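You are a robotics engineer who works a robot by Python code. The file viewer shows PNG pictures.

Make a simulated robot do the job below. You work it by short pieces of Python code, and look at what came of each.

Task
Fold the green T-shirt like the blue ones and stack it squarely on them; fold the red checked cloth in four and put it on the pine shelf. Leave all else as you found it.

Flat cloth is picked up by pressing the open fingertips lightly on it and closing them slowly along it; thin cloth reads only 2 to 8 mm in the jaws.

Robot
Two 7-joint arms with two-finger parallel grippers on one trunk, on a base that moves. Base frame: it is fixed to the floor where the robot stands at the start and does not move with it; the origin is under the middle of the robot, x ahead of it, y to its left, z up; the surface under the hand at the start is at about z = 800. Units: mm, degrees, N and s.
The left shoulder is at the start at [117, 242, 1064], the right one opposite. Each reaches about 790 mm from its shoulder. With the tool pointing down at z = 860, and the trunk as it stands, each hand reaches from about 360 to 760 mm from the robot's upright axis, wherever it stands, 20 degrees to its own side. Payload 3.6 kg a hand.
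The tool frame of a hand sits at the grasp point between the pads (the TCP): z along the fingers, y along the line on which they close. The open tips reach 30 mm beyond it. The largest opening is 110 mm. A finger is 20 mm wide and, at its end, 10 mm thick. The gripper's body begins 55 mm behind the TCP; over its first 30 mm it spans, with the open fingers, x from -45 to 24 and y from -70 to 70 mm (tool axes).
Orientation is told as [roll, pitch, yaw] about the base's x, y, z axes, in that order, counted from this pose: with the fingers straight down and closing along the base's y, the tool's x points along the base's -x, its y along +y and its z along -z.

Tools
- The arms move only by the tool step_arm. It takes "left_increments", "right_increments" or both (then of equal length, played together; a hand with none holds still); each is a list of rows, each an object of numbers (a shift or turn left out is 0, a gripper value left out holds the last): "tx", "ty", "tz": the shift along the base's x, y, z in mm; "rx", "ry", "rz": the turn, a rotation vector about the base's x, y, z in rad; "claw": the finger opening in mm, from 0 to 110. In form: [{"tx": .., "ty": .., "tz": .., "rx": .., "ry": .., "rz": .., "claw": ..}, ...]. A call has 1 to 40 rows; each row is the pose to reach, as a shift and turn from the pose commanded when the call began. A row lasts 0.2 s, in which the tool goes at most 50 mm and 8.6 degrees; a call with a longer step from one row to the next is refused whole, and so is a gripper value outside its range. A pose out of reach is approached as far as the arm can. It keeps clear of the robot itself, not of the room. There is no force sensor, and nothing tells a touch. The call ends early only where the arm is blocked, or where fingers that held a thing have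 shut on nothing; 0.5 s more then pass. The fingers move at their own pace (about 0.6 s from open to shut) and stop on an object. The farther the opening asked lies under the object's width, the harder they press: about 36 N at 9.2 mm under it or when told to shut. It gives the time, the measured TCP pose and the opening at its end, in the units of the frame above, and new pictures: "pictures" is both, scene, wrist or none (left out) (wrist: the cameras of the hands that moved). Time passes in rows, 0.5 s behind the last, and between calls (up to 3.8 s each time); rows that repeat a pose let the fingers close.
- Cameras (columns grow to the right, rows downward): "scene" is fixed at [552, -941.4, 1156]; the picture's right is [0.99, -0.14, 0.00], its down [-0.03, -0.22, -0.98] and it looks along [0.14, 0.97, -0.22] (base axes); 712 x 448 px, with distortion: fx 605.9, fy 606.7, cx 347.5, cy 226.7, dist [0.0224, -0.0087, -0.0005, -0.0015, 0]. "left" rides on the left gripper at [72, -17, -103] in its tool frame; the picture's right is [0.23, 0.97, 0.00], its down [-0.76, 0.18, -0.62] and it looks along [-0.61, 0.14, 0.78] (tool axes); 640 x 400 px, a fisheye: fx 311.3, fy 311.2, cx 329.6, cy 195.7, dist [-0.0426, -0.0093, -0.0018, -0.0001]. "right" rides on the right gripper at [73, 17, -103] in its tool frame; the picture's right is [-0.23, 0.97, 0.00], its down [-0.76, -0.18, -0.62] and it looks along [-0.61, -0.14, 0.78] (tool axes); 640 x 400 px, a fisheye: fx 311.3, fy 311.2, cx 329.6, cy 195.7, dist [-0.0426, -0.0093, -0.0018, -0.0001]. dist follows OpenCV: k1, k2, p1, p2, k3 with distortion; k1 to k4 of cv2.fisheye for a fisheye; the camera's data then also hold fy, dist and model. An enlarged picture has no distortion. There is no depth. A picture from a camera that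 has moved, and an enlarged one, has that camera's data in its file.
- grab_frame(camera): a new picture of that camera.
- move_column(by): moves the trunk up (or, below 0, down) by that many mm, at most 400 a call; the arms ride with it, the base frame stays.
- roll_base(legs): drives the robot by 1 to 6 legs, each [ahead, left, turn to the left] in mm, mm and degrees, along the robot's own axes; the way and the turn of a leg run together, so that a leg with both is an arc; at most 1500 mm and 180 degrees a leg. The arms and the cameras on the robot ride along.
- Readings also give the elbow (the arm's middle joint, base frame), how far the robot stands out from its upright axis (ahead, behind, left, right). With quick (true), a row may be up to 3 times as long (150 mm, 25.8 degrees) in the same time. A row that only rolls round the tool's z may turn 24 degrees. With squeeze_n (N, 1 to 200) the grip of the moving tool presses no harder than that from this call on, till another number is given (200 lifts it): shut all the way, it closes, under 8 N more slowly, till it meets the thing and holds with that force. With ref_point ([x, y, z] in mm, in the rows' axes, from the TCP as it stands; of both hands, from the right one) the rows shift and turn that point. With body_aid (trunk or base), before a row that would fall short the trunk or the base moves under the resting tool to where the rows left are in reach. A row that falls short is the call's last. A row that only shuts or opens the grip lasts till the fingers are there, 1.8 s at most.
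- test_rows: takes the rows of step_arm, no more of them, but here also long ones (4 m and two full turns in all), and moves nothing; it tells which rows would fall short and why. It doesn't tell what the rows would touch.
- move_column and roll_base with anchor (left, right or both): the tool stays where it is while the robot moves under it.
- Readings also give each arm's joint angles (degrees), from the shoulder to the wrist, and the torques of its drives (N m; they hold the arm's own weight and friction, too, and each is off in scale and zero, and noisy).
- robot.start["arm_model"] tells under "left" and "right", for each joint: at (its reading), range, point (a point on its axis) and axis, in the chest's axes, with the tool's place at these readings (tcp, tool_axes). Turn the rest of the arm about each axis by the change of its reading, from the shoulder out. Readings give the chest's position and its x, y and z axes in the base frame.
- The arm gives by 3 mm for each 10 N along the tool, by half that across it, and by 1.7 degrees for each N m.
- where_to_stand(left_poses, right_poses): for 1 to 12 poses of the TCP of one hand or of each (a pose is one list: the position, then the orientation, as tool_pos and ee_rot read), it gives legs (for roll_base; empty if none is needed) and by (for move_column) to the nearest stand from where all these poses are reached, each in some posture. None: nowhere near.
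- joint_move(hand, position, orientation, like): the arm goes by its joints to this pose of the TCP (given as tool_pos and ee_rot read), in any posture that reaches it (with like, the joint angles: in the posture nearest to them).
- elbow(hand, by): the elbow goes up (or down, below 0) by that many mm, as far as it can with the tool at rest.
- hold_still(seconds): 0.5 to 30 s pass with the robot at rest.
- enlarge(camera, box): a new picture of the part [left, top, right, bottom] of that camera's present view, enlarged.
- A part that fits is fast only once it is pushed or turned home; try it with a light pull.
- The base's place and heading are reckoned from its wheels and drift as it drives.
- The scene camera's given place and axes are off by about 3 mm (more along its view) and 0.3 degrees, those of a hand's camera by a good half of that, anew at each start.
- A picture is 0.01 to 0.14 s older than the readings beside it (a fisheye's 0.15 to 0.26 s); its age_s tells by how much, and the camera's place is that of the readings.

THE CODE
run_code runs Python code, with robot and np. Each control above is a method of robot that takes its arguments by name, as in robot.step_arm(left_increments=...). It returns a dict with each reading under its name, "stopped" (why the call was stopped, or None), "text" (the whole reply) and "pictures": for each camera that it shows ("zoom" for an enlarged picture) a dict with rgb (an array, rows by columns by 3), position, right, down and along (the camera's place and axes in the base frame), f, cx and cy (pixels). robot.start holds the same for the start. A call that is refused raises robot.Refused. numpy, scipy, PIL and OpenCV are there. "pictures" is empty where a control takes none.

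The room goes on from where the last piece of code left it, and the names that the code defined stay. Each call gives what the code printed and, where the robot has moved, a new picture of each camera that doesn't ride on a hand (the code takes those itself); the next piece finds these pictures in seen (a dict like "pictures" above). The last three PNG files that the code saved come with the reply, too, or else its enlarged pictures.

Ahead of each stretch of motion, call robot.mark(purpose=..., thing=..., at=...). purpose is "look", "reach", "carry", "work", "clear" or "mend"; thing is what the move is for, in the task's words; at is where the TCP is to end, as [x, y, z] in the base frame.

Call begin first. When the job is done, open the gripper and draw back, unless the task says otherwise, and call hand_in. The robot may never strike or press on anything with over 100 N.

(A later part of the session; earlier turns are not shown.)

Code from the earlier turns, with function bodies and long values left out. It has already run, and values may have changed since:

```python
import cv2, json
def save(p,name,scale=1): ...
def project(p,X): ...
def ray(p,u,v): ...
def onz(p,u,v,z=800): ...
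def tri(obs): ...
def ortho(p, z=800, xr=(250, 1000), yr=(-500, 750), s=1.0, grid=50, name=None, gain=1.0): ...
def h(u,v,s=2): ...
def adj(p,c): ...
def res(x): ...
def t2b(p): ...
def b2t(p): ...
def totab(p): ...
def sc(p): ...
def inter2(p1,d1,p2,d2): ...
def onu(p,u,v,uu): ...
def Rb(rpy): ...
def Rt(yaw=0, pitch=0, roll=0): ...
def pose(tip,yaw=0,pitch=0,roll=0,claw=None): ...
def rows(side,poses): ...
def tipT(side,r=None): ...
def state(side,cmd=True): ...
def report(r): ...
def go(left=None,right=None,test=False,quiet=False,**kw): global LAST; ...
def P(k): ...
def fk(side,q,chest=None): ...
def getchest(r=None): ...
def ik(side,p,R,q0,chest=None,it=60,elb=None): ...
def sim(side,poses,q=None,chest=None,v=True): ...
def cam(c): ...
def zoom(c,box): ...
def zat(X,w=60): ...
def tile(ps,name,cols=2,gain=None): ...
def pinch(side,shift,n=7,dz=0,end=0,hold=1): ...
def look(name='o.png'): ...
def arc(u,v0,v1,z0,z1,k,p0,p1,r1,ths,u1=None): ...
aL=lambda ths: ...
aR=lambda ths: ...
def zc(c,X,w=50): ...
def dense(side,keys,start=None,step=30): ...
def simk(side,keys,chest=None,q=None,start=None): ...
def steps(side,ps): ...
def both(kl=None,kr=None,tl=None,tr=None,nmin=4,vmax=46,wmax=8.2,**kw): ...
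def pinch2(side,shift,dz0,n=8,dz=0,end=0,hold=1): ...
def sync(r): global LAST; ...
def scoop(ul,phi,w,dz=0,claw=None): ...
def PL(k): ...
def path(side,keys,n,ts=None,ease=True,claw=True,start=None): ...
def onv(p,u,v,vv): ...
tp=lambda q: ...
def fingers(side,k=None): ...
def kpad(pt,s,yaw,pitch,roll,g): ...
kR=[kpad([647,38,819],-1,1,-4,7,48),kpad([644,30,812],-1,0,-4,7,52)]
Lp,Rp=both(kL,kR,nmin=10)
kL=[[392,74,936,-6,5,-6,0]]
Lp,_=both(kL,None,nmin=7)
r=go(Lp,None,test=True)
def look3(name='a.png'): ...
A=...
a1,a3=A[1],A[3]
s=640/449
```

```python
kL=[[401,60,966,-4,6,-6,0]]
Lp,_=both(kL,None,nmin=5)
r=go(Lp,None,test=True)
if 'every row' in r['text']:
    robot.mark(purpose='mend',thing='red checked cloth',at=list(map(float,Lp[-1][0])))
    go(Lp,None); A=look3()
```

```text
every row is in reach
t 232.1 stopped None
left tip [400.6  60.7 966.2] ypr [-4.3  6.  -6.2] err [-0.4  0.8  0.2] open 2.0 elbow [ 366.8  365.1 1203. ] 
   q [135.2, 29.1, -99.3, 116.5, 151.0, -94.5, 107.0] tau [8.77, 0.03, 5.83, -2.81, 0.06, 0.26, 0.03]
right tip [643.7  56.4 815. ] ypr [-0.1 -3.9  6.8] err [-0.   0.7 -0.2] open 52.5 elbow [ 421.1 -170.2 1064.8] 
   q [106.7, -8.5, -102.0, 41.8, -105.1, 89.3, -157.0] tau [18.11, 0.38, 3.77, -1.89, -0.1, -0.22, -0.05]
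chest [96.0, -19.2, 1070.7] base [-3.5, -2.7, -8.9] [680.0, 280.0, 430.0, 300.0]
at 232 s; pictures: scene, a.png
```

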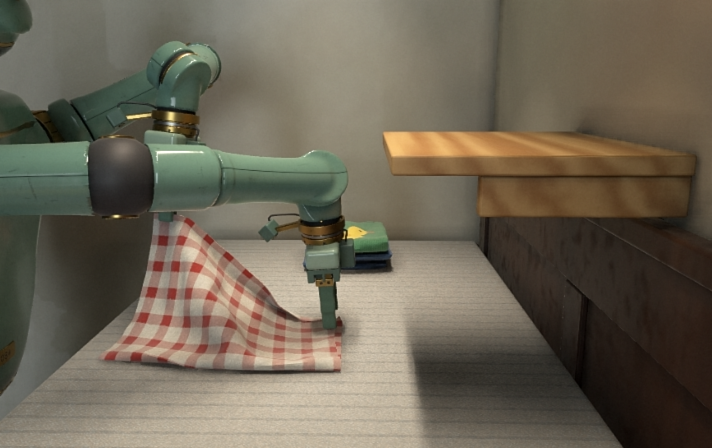

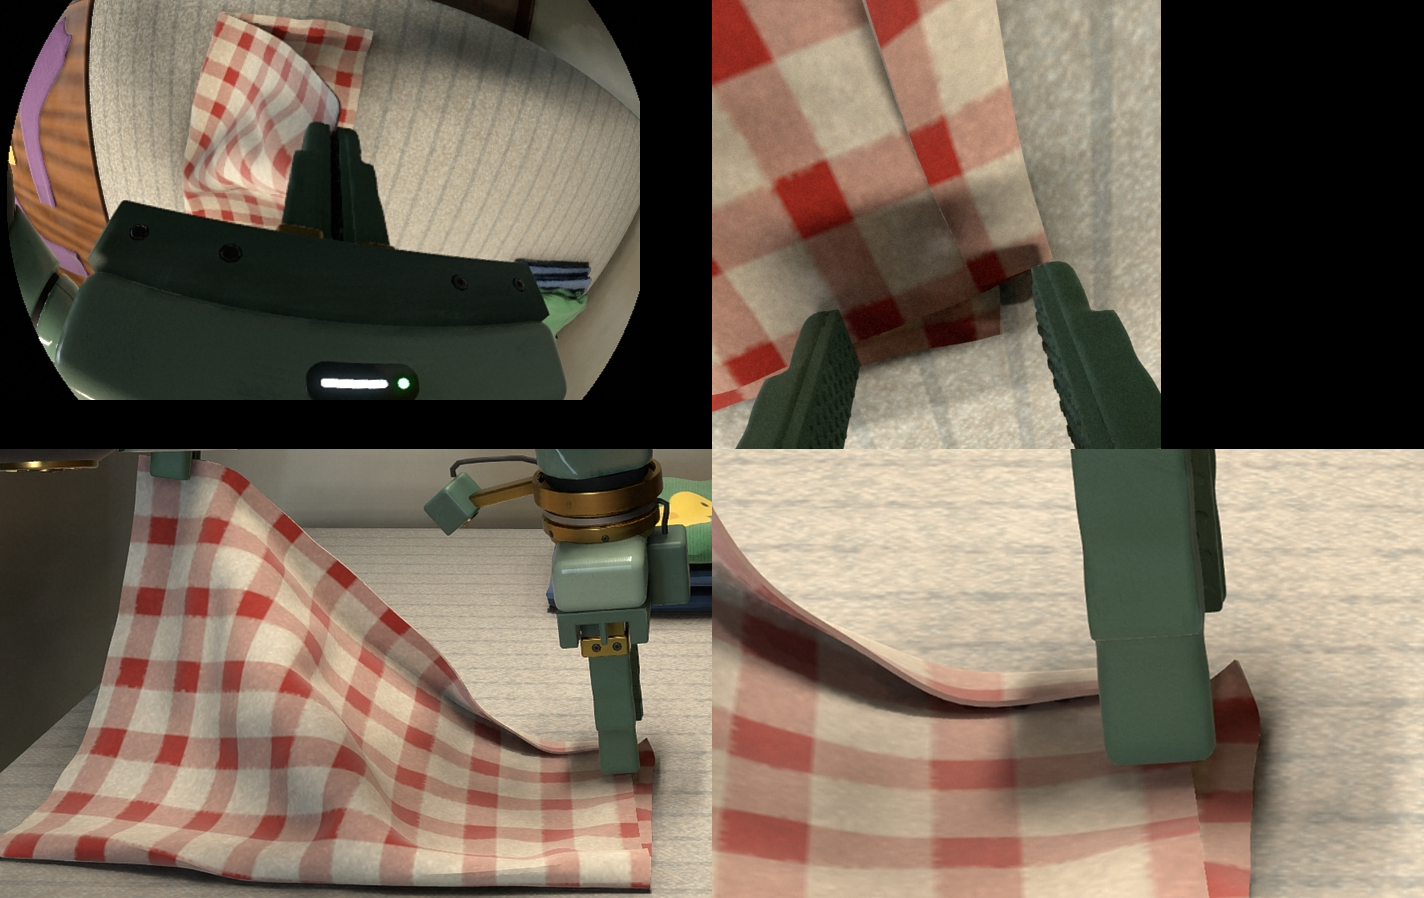

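```python
a1=zoom('right',[250,0,400,150]); a3=zat(np.array([590,60,822]),45); rr=cam('right')
tile([a1,a3,rr,ortho(rr,812,(500,680),(-20,120),3.5,10,gain=1.7)],'a.png',gain=[1.8,1.2,1.6,1])
```

```text
at 232 s; pictures: a.png
```

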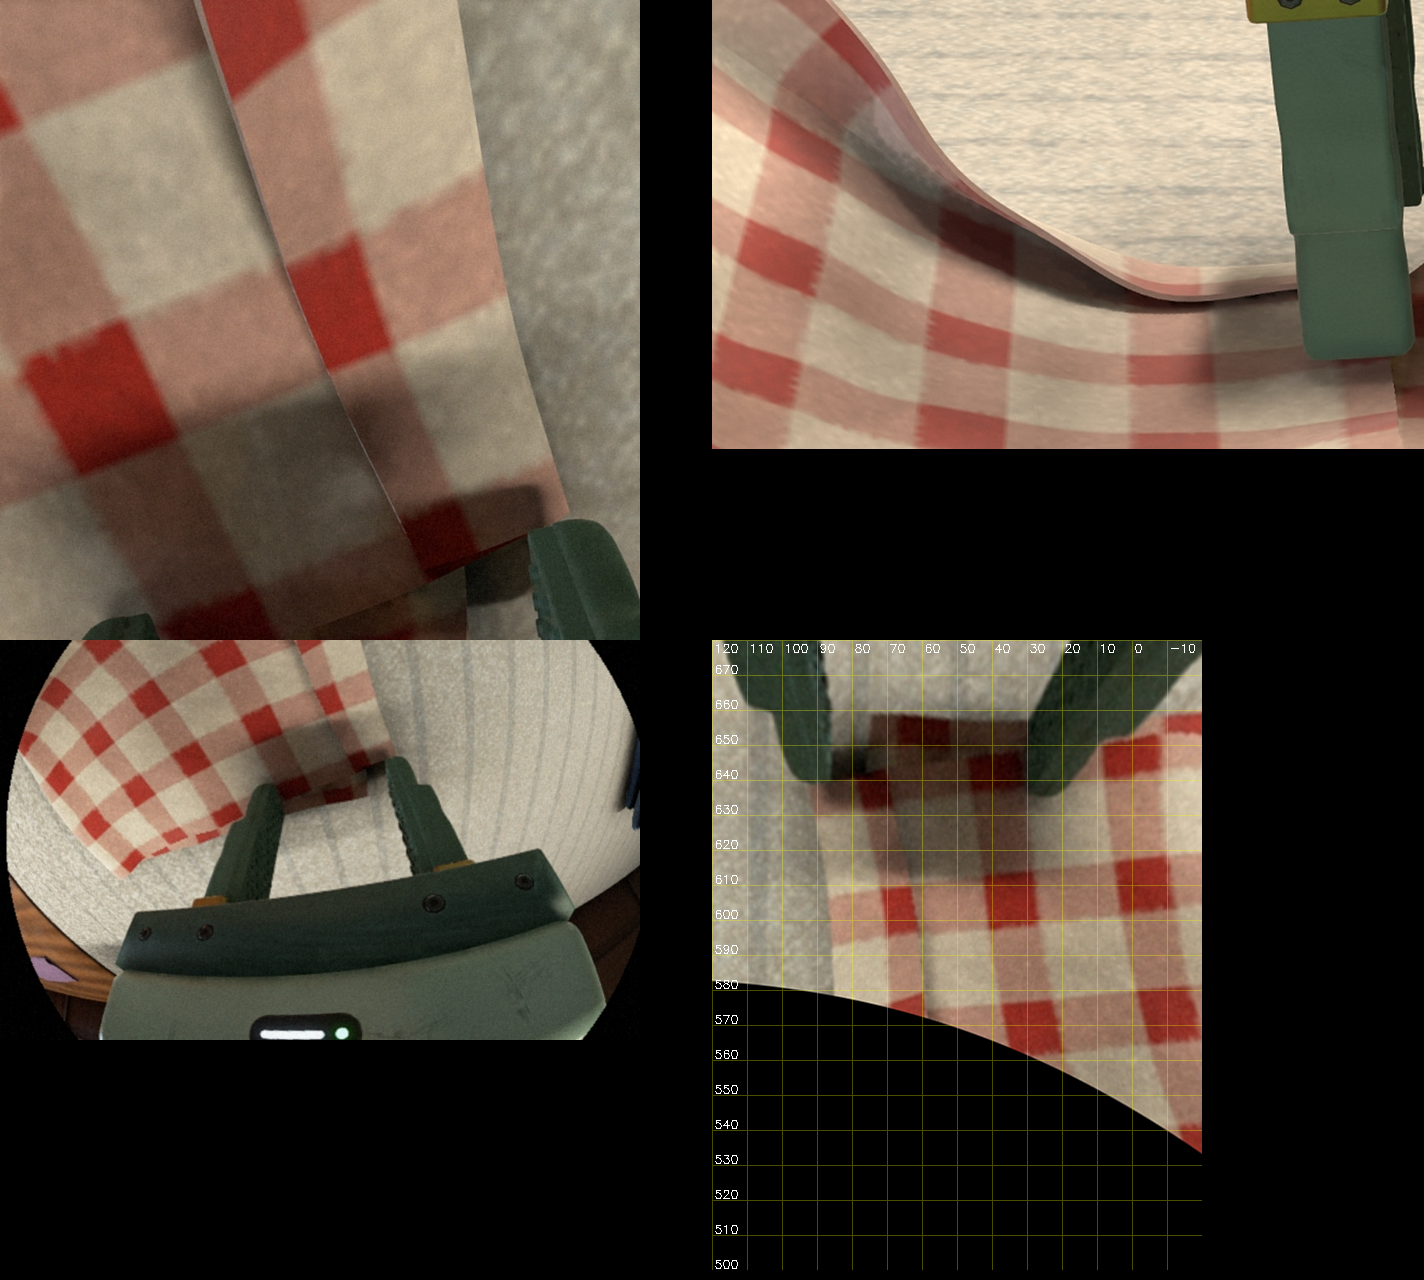

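```python
for (x,y),(X_,Y_) in [((232,103),(1015,224)),((286,265),(1128,285)),((329,373),(1202,297)),((127,320),(1128,356)),((178,436),(1217,355)),((20,130),(1008,340))]:
    print(tri([(a1,x,y),(a3,X_-712,Y_)]))
# base under the edge, from the shadow line
for X_,Y_ in [(940,232),(975,248),(1015,270),(1070,298),(1128,311),(1200,311)]:
    print([ (v,onv(a3,X_-712,Y_,v).round(1)) for v in (58,)])
for X_,Y_ in [(880,60),(915,120),(950,170),(975,195),(1015,224),(1070,256),(1128,285),(1200,297)]:
    print('edge',onv(a3,X_-712,Y_,60).round(1))
print('crease',[onz(a1,x,y,z).round(1) for x,y,z in [(458,0,818),(483,165,812),(507,295,808),(570,512,808)]])
```

```text
(array([578.4,  59.8, 823. ]), [0.011363882650514332, 0.011363882650602357])
(array([599. ,  61.9, 809.2]), [1.559365234954648, 1.5593652349546612])
(array([613.9,  64.2, 806. ]), [1.352200570404046, 1.3522005704040325])
(array([601.4,  40.5, 802.9]), [1.2386151473084615, 1.2386151473084976])
(array([618.3,  41.9, 802.5]), [1.7580961518001226, 1.7580961518000762])
(array([578.4,  36.8, 807.6]), [1.1933330623787517, 1.1933330623785925])
[(58, array([563.7,  58. , 821.8]))]
[(58, array([570.6,  58. , 818.6]))]
[(58, array([578.5,  58. , 814.1]))]
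[(58, array([589.4,  58. , 808.3]))]
[(58, array([600.9,  58. , 805.8]))]
[(58, array([615.2,  58. , 806. ]))]
edge [552.2  60.  856.8]
edge [558.9  60.  844.4]
edge [565.6  60.  834.1]
edge [570.5  60.  828.9]
edge [578.4  60.  823. ]
edge [589.3  60.  816.4]
edge [600.7  60.  810.5]
edge [615.1  60.  808.1]
crease [array([576.1,  84.2, 818. ]), array([592.3,  86.1, 812. ]), array([608.3,  88.1, 808. ]), array([640.9,  93.9, 808. ])]
at 232 s; pictures: none, as the robot has not moved
```

```python
kR=[kpad([632,43,820],-1,1,0,7,52),kpad([600,51,820],-1,3,9,7,48),kpad([583,53,817],-1,4,13,7,44),kpad([580,54.5,810],-1,4,14,7,42)]
_,Rp=both(None,kR,nmin=8)
r=go(None,Rp,test=True)
if 'every row' in r['text']:
    robot.mark(purpose='mend',thing='red checked cloth',at=list(map(float,Rp[-1][0])))
    go(None,Rp)
    def look4(name='a.png'):
        A=[zoom('right',[230,40,420,200]),zat(tipT('right')+[10,0,15],45),cam('right'),zat(np.array([500,40,860]),130)]
        tile([cv2.resize(A[0]['rgb'],(449,449)),A[1],A[2],A[3]],name,gain=[2,1.2,1.7,1.1]); return A
    A=look4()
```

```text
every row is in reach
t 234.9 stopped None
left tip [400.5  60.8 966.1] ypr [-4.3  6.  -6.2] err [-0.4  0.9  0.1] open 2.0 elbow [ 367.1  364.9 1202. ] 
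   q [135.3, 29.1, -99.3, 116.5, 151.1, -94.5, 107.1] tau [7.86, -0.03, 5.61, -2.95, 0.09, 0.32, 0.06]
right tip [579.4  74.2 812.9] ypr [ 3.5 13.6  7.2] err [ 0.1 -1.4  0.4] open 41.0 elbow [ 410.  -133.6 1058. ] 
   q [106.0, -15.5, -106.0, 30.5, -95.2, 106.1, -172.4] tau [17.93, 0.25, 2.86, -2.04, 0.13, 0.03, -0.02]
chest [96.0, -19.1, 1070.0] base [-3.5, -2.7, -8.9] [680.0, 280.0, 430.0, 310.0]
at 235 s; pictures: scene, a.png
```

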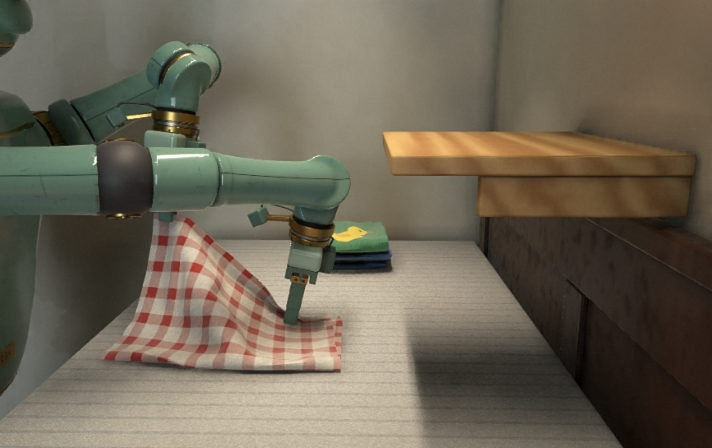

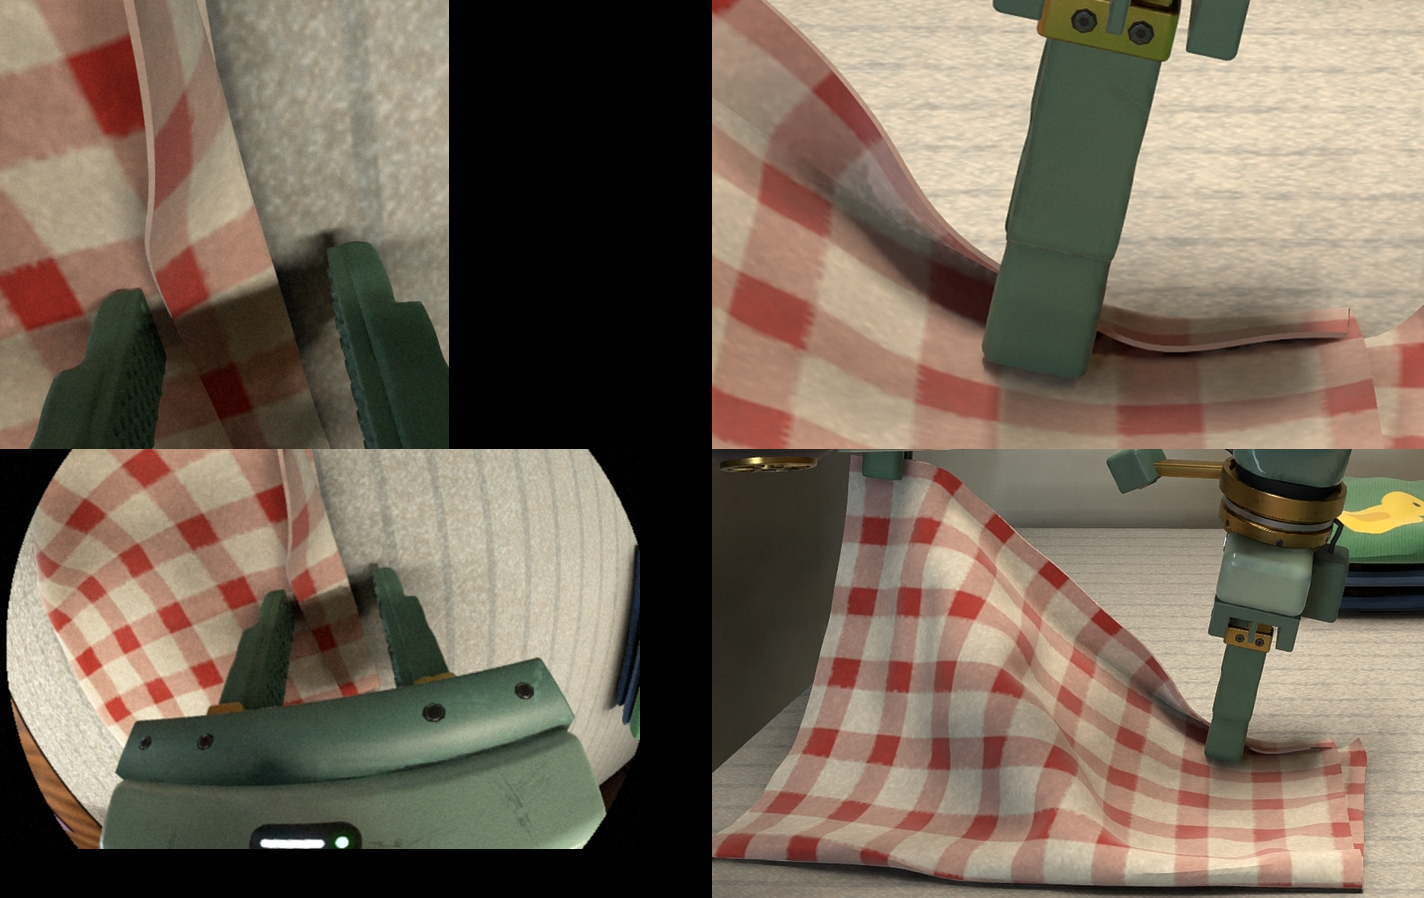

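```python
Rp=[P(kpad([u,v,z],-1,yw,pt,7,42)) for u,v,z,yw,pt in [(580,57.5,809.7,3.5,14),(580,60.5,810.2,3,13.5),(580,63,812,2.5,13),(580,65.5,815,2,12.5),(580,68.5,818.5,1.5,12),(580,72,822,1,11.5),(580,76,824.5,0.5,11),(580,79,825.5,0,10.5)]]
r=go(None,Rp,test=True)
if 'every row' in r['text']:
    robot.mark(purpose='mend',thing='red checked cloth',at=list(map(float,Rp[-1][0])))
    go(None,Rp); A=look4()
```

```text
every row is in reach
t 236.9 stopped None
left tip [400.5  60.8 966.1] ypr [-4.4  6.1 -6.2] err [-0.4  0.9  0.1] open 2.0 elbow [ 367.1  364.9 1202. ] 
   q [135.3, 29.1, -99.3, 116.5, 151.1, -94.5, 107.1] tau [8.33, 0.15, 5.81, -2.9, 0.1, 0.31, 0.06]
right tip [580.7 100.3 828.4] ypr [-0.1 10.5  6.9] err [0.2 0.5 0.4] open 41.0 elbow [ 403.5 -118.1 1066.9] 
   q [107.6, -18.6, -105.1, 29.4, -95.6, 103.9, -165.8] tau [17.5, 0.59, 2.81, -1.54, 0.08, -0.09, 0.02]
chest [96.1, -19.0, 1070.0] base [-3.5, -2.7, -8.9] [670.0, 280.0, 430.0, 310.0]
at 237 s; pictures: scene, a.png
```

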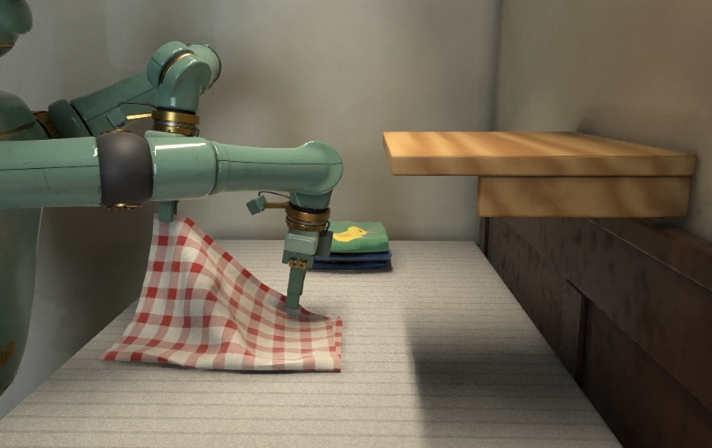

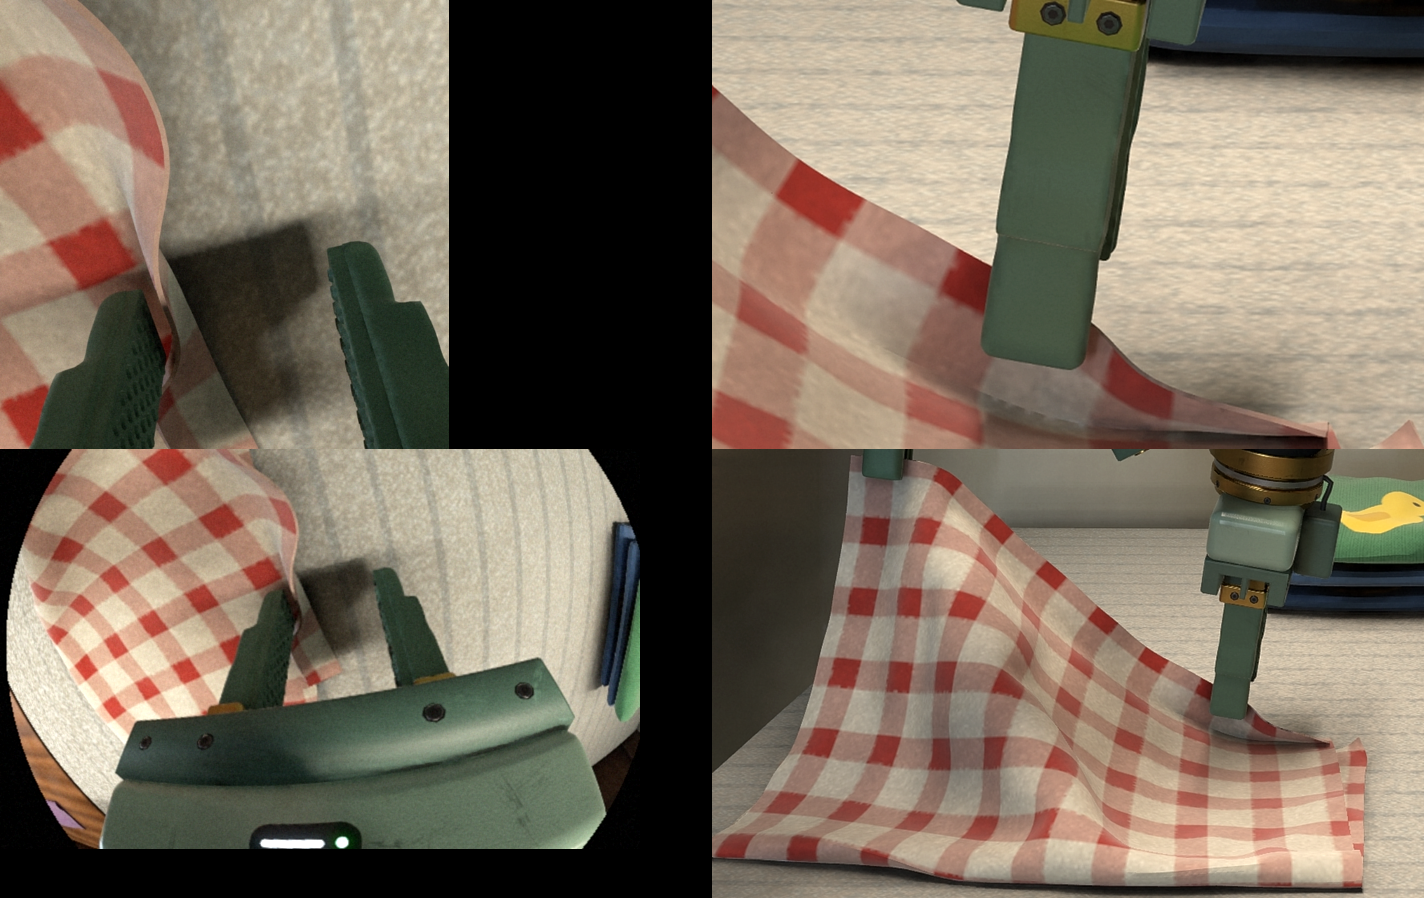

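```python
print(state('left'),state('right'))
b0=zoom('right',[250,60,400,200]); b1=zat(np.array([612,78,822]),35); b2=cam('left')
tile([b0,b1,b2,cam('scene')],'a.png',gain=[2,1.2,1.1,1.1])
```

```text
[401.  60. 966.  -4.   6.  -6.   0.] [580.5  99.8 828.   -0.   10.5   7.   42. ]
at 237 s; pictures: a.png
```

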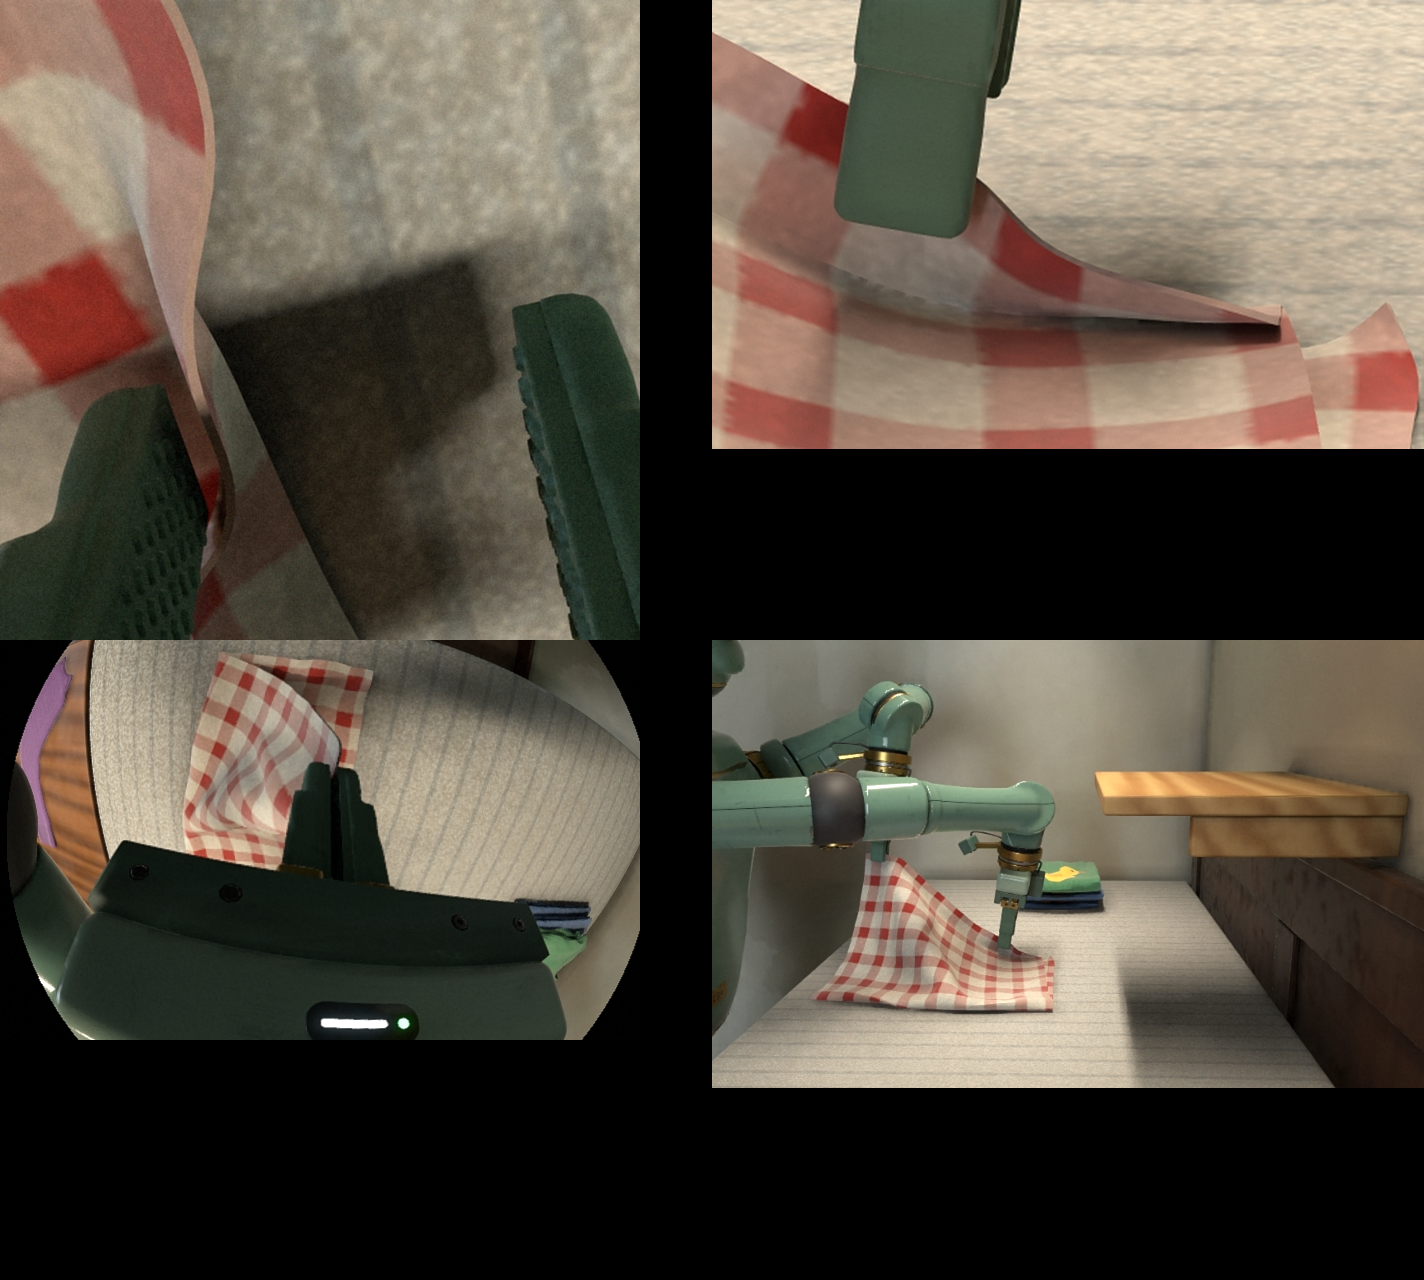

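```python
Rp=[P(kpad([u,v,z],-1,yw,pt,7,g)) for u,v,z,yw,pt,g in [(582,81,823,0.5,9.5,37),(586,83.5,819.5,1,8,31),(592,85.5,816.5,1.5,6,25),(599,87,814.5,2,4,20),(607,88.5,813.5,2,2,16),(615,90,813,2,0,16),(622,91,813,2,-2,16),(627,91.5,813,2,-3,16)]]
r=go(None,Rp,test=True)
if 'every row' in r['text']:
    robot.mark(purpose='mend',thing='red checked cloth',at=list(map(float,Rp[-1][0])))
    go(None,Rp); A=look4()
```

```text
every row is in reach
t 239.0 stopped None
left tip [400.5  61.  966.1] ypr [-4.3  6.1 -6.2] err [-0.5  1.1  0.1] open 2.0 elbow [ 367.1  364.9 1202. ] 
   q [135.3, 29.1, -99.3, 116.5, 151.2, -94.6, 107.1] tau [8.47, -0.21, 6.1, -2.72, 0.09, 0.3, 0.07]
right tip [626.7 100.4 813.8] ypr [ 1.9 -3.   7. ] err [ 0.   1.  -0.2] open 16.0 elbow [ 406.4 -125.  1067.9] 
   q [108.4, -17.4, -109.9, 33.2, -94.1, 87.8, -159.5] tau [17.34, 0.8, 2.93, -2.43, -0.1, -0.27, 0.01]
chest [96.1, -18.9, 1069.8] base [-3.5, -2.7, -8.9] [670.0, 280.0, 430.0, 310.0]
at 239 s; pictures: scene, a.png
```

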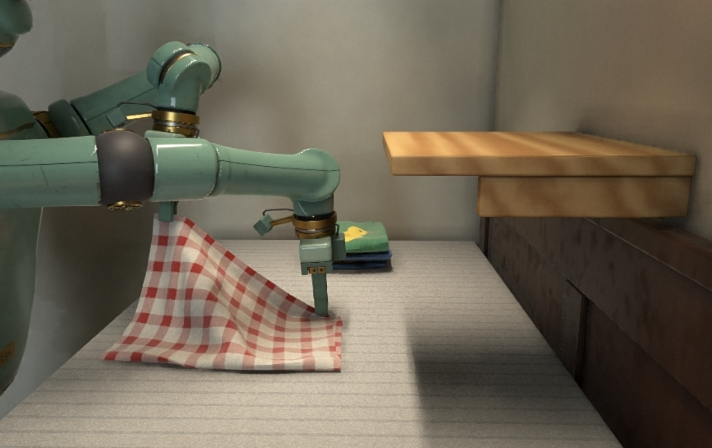

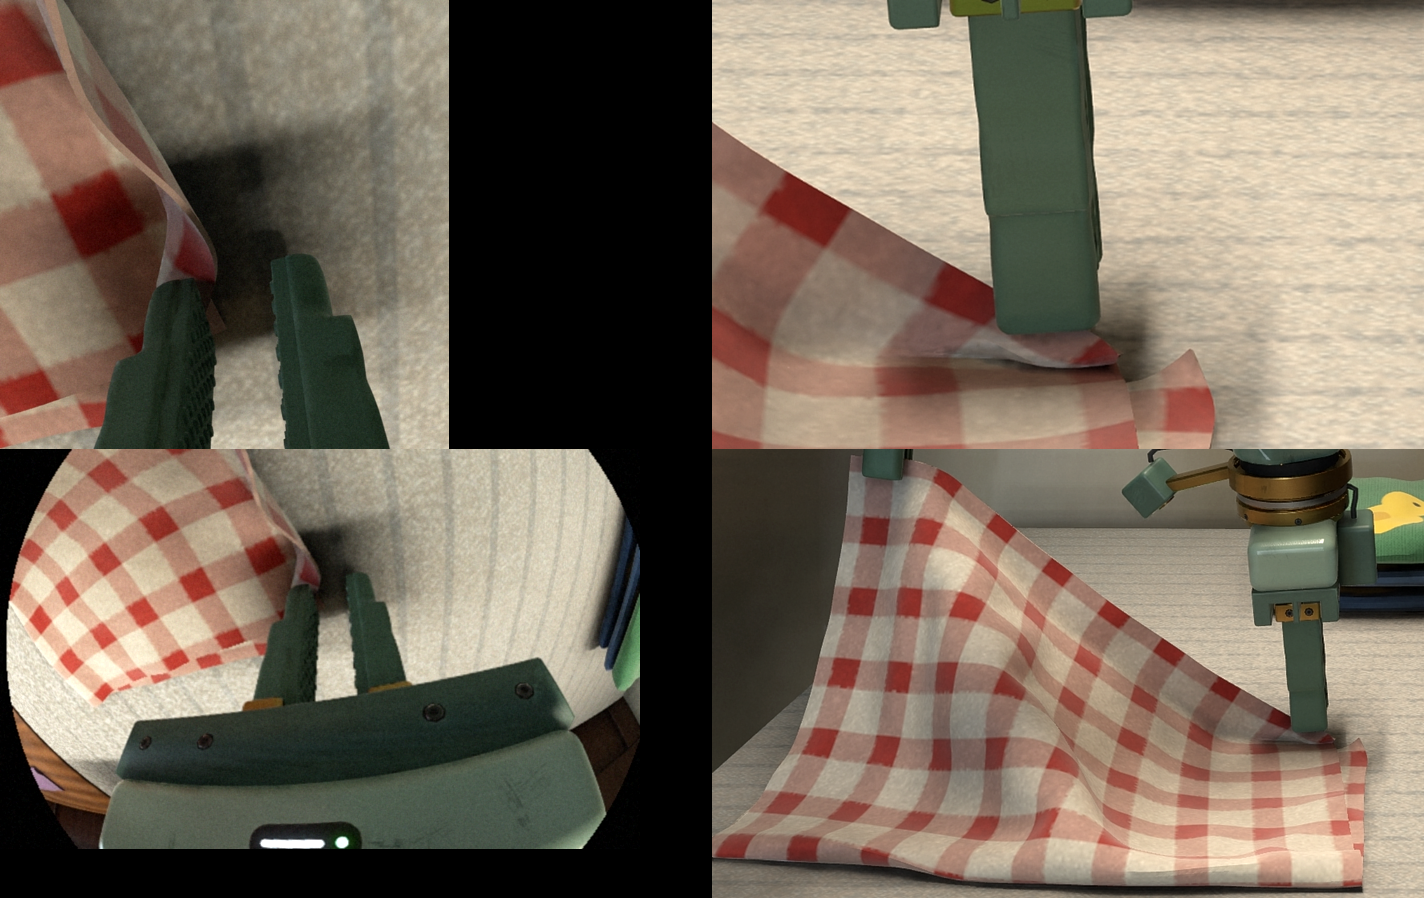

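```python
b0=zoom('right',[270,85,350,175]); b1=zat(np.array([622,85,812]),20)
tile([b0,b1],'a.png',gain=[2.6,1.3])
```

```text
at 239 s; pictures: a.png
```

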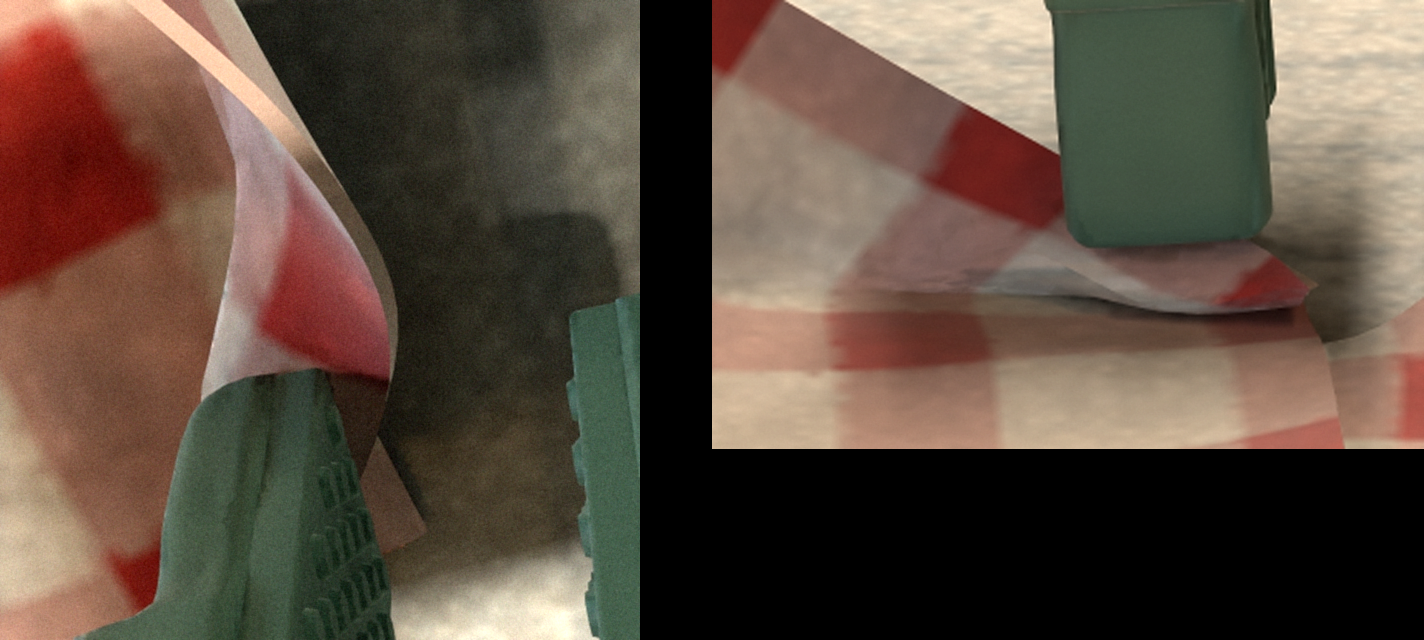

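```python
Rp=[P(kpad([u,v,z],-1,yw,pt,7,g)) for u,v,z,yw,pt,g in [(624,90.5,814,3,-1,16),(619,89,814.5,4,2,16),(614,87.5,814.3,5,5,16),(610,86.5,813,5,7,16)]]
r=go(None,Rp,test=True)
if 'every row' in r['text']:
    robot.mark(purpose='mend',thing='red checked cloth',at=list(map(float,Rp[-1][0])))
    go(None,Rp)
    b0=zoom('right',[265,75,365,185]); b1=zat(np.array([615,85,815]),25)
    tile([b0,b1],'a.png',gain=[2.6,1.3])
```

```text
right hand would fall short: row 4 (row 4: joint 2, 7 at its end (1 is at the shoulder); short by 4.0 mm and 4.0 degrees; the last pose is in reach with the trunk moved by -50.0 mm; with body_aid the robot looks for a place from which the rows are in reach)
at 239 s; pictures: scene
```

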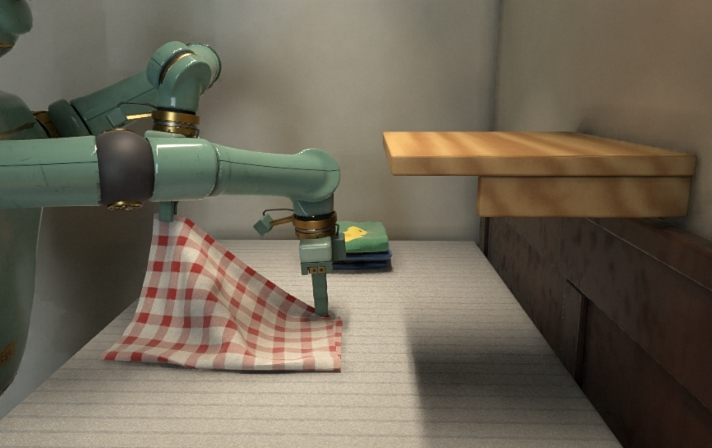

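```python
Rp=[P(kpad([u,v,z],-1,yw,pt,7,g)) for u,v,z,yw,pt,g in [(624,90.5,814,2,-2,16),(619,89,814.5,2,-1,16),(614,87.5,814.3,2,1,16),(610,86.5,813,2,2,16)]]
r=go(None,Rp,test=True)
if 'every row' in r['text']:
    robot.mark(purpose='mend',thing='red checked cloth',at=list(map(float,Rp[-1][0])))
    go(None,Rp)
    b0=zoom('right',[265,75,365,185]); b1=zat(np.array([615,85,815]),25)
    tile([b0,b1],'a.png',gain=[2.6,1.3])
```

```text
every row is in reach
t 240.5 stopped None
left tip [400.5  60.9 966.1] ypr [-4.3  6.1 -6.2] err [-0.4  1.   0.1] open 2.0 elbow [ 367.1  364.9 1202. ] 
   q [135.3, 29.1, -99.3, 116.5, 151.2, -94.6, 107.1] tau [8.33, 0.06, 5.62, -2.86, 0.08, 0.27, 0.04]
right tip [609.8  95.1 814.2] ypr [1.9 2.  7. ] err [0.  0.6 0.3] open 16.0 elbow [ 408.2 -128.8 1068.9] 
   q [108.5, -16.7, -109.7, 33.8, -92.4, 92.2, -161.7] tau [17.57, 0.55, 3.15, -2.32, 0.01, -0.28, 0.01]
chest [96.2, -19.0, 1069.8] base [-3.5, -2.7, -8.9] [670.0, 280.0, 430.0, 310.0]
at 241 s; pictures: scene, a.png
```

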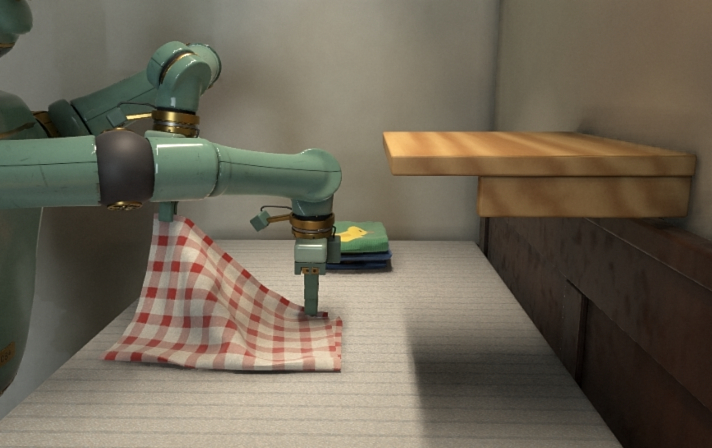

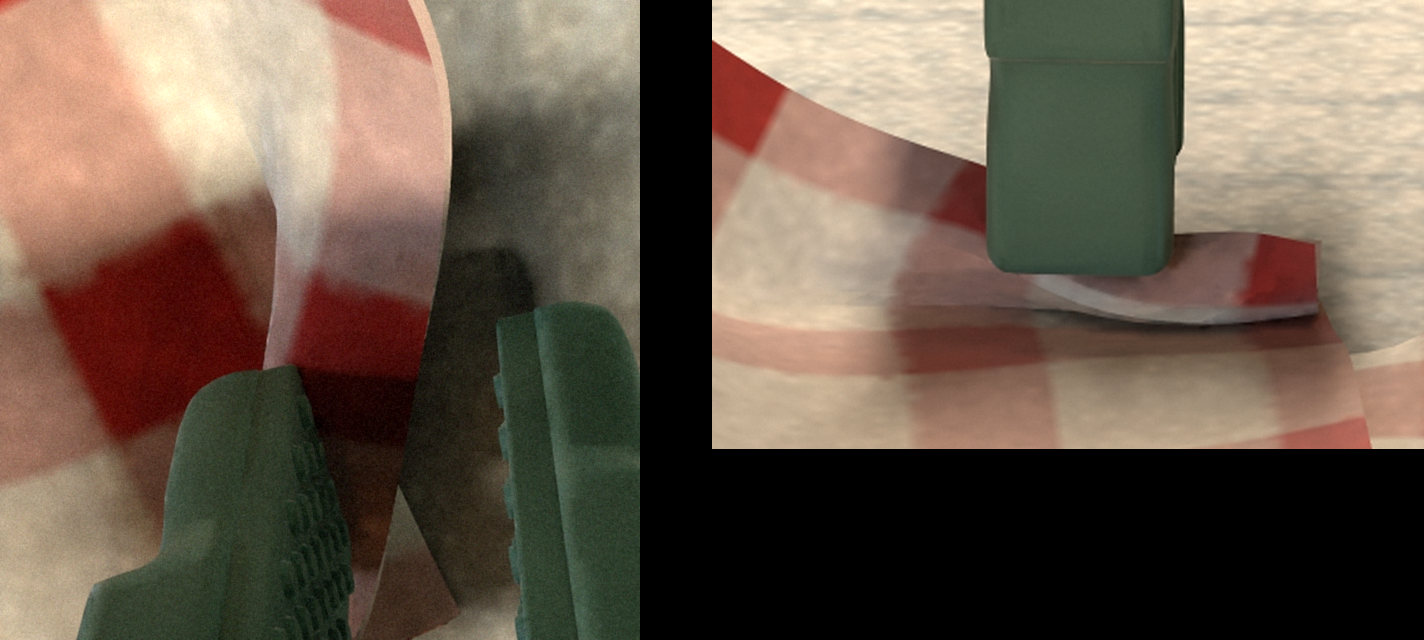

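```python
Rp=[P(kpad([u,v,z],-1,0,pt,rl,g)) for u,v,z,pt,rl,g in [(609,86,810,3,6,16),(608,85.5,808,3.5,5,16),(608,85.5,808,3.5,5,12.5),(608,85.5,808.3,3.5,5,8.5),(608,85.5,808.6,3.5,5,4.5),(608,85.5,809,3.5,5,0),(608,85.5,809,3.5,5,0)]]
r=go(None,Rp,test=True)
if 'every row' in r['text']:
    robot.mark(purpose='mend',thing='red checked cloth',at=list(map(float,Rp[-1][0])))
    go(None,Rp)
    b0=zoom('right',[265,75,365,185]); b1=zat(np.array([615,85,815]),25)
    tile([b0,b1],'a.png',gain=[2.6,1.3])
```

```text
every row is in reach
t 242.1 stopped None
left tip [400.5  60.8 966.1] ypr [-4.3  6.1 -6.2] err [-0.4  0.9  0.1] open 2.0 elbow [ 367.1  364.9 1202. ] 
   q [135.3, 29.1, -99.3, 116.5, 151.1, -94.6, 107.1] tau [8.41, 0.13, 5.81, -2.76, 0.07, 0.33, 0.04]
right tip [608.3  86.6 809.1] ypr [0.1 3.4 5.1] err [0.2 1.  0.1] open 2.0 elbow [ 406.4 -124.  1064.9] 
   q [108.0, -17.6, -111.1, 31.5, -92.7, 94.9, -162.4] tau [17.2, 0.69, 2.87, -2.19, 0.06, -0.08, -0.02]
chest [96.1, -19.1, 1069.8] base [-3.5, -2.7, -8.9] [670.0, 280.0, 430.0, 310.0]
at 243 s; pictures: scene, a.png
```

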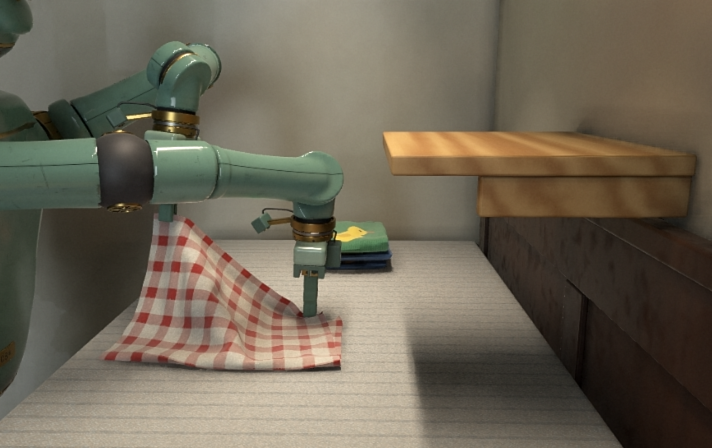

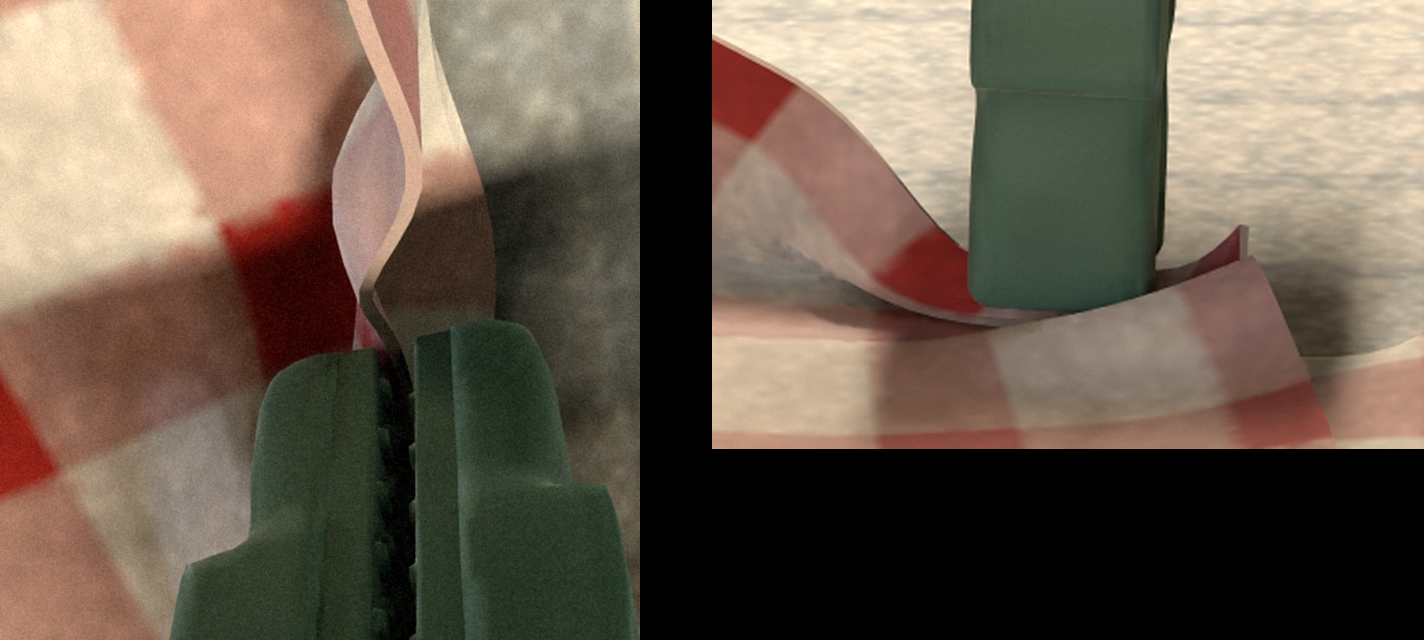

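```python
kR=[[612,80,848,0,2,7,0],[628,42,930,0,-2,9,0]]
kL=[[390,55,962,-3,4,-4,0],[364,36,945,0,0,0,0]]
Lp,Rp=both(kL,kR,nmin=9)
print([round(np.linalg.norm(tp(a)-tp(b))) for a,b in zip(Lp,Rp)])
r=go(Lp,Rp,test=True)
def look5(name='a.png'):
    A=[cam('left'),cam('right'),zat(np.array([500,0,880]),150),zat(tipT('right'),35)]
    tile(A,name,gain=[1.1,1.7,1.1,1.2]); return A
if 'every row' in r['text']:
    robot.mark(purpose='mend',thing='red checked cloth',at=list(map(float,Rp[-1][0])))
    go(Lp,Rp); A=look5()
```

```text
[258, 255, 252, 251, 251, 254, 257, 261, 264]
every row is in reach
t 245.5 stopped None
left tip [364.1  36.2 945.3] ypr [-0.2 -0.1  0.1] err [0.1 0.1 0.3] open 2.0 elbow [ 368.5  317.8 1231.9] 
   q [140.4, 19.7, -101.5, 123.7, 144.1, -88.1, 122.0] tau [7.2, 1.32, 5.11, -3.04, -0.04, 0.24, 0.06]
right tip [628.1  42.3 929.7] ypr [ 0.  -2.   9.2] err [ 0.1  0.2 -0.3] open 2.0 elbow [ 416.5 -199.3 1145. ] 
   q [122.3, -3.2, -106.0, 50.1, -91.1, 95.6, -158.8] tau [17.75, 1.27, 3.93, -3.41, -0.01, -0.15, -0.08]
chest [96.0, -19.2, 1069.8] base [-3.5, -2.7, -8.9] [680.0, 280.0, 380.0, 300.0]
at 246 s; pictures: scene, a.png
```

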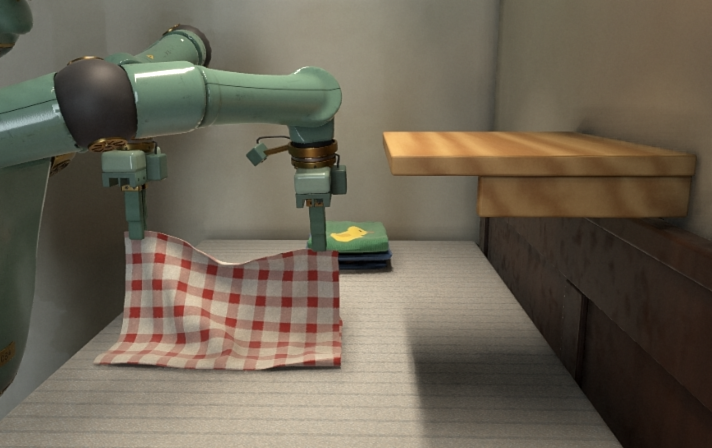

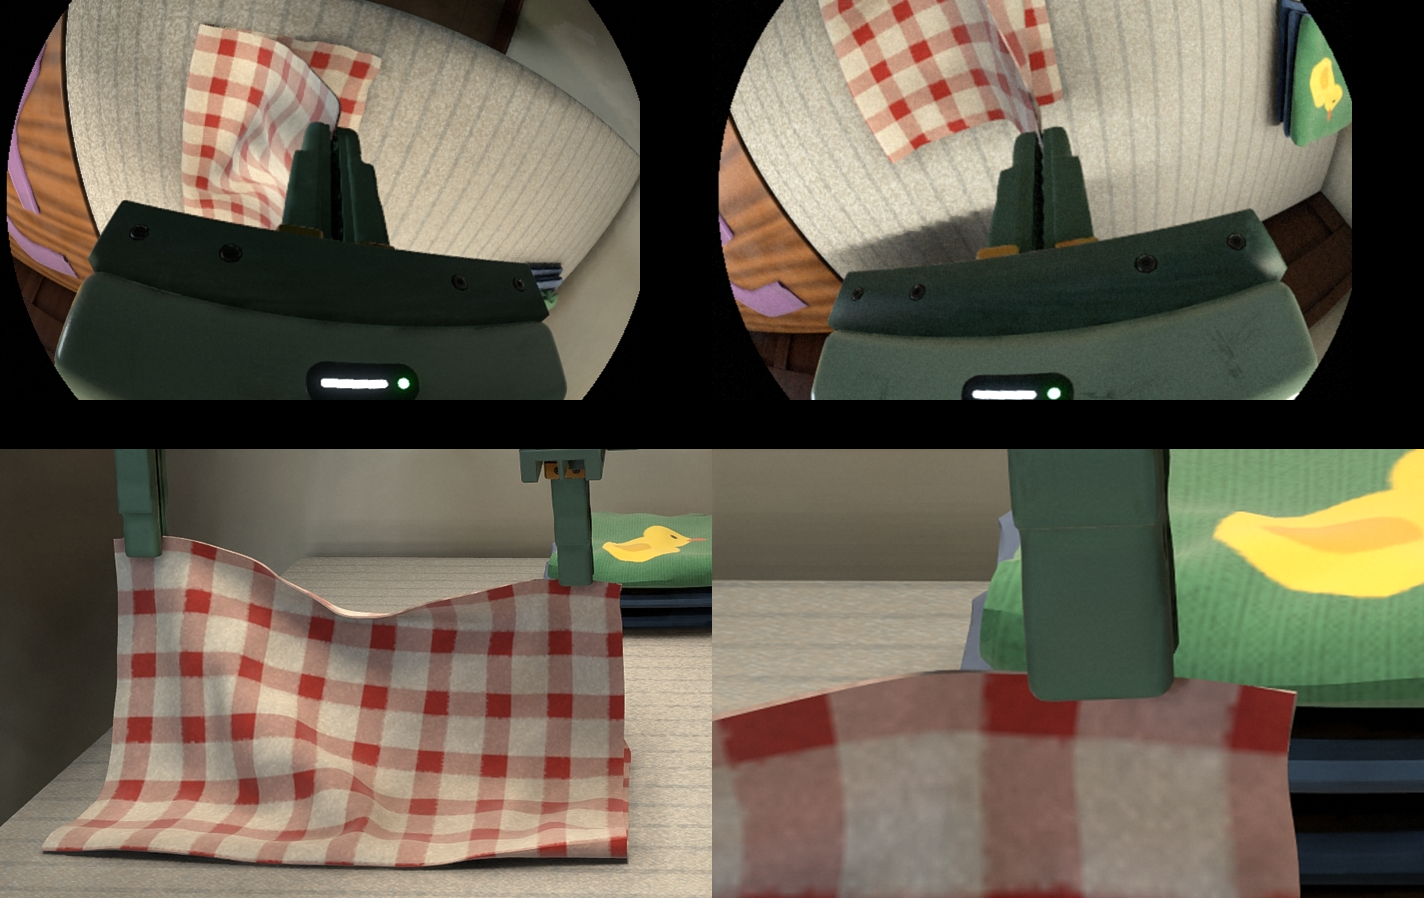

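```python
tile([ortho(A[0],802,(280,700),(-180,140),1.8,20,gain=1.1),ortho(A[1],802,(280,700),(-180,140),1.8,20,gain=1.7)],'a.png')
print(onz(A[0],380,55,802),onz(A[1],348,100,803),onz(A[1],334,0,802))
```

```text
[339.3  77.1 802. ] [662.7  73.8 803. ] [569.8  81.9 802. ]
at 246 s; pictures: a.png
```

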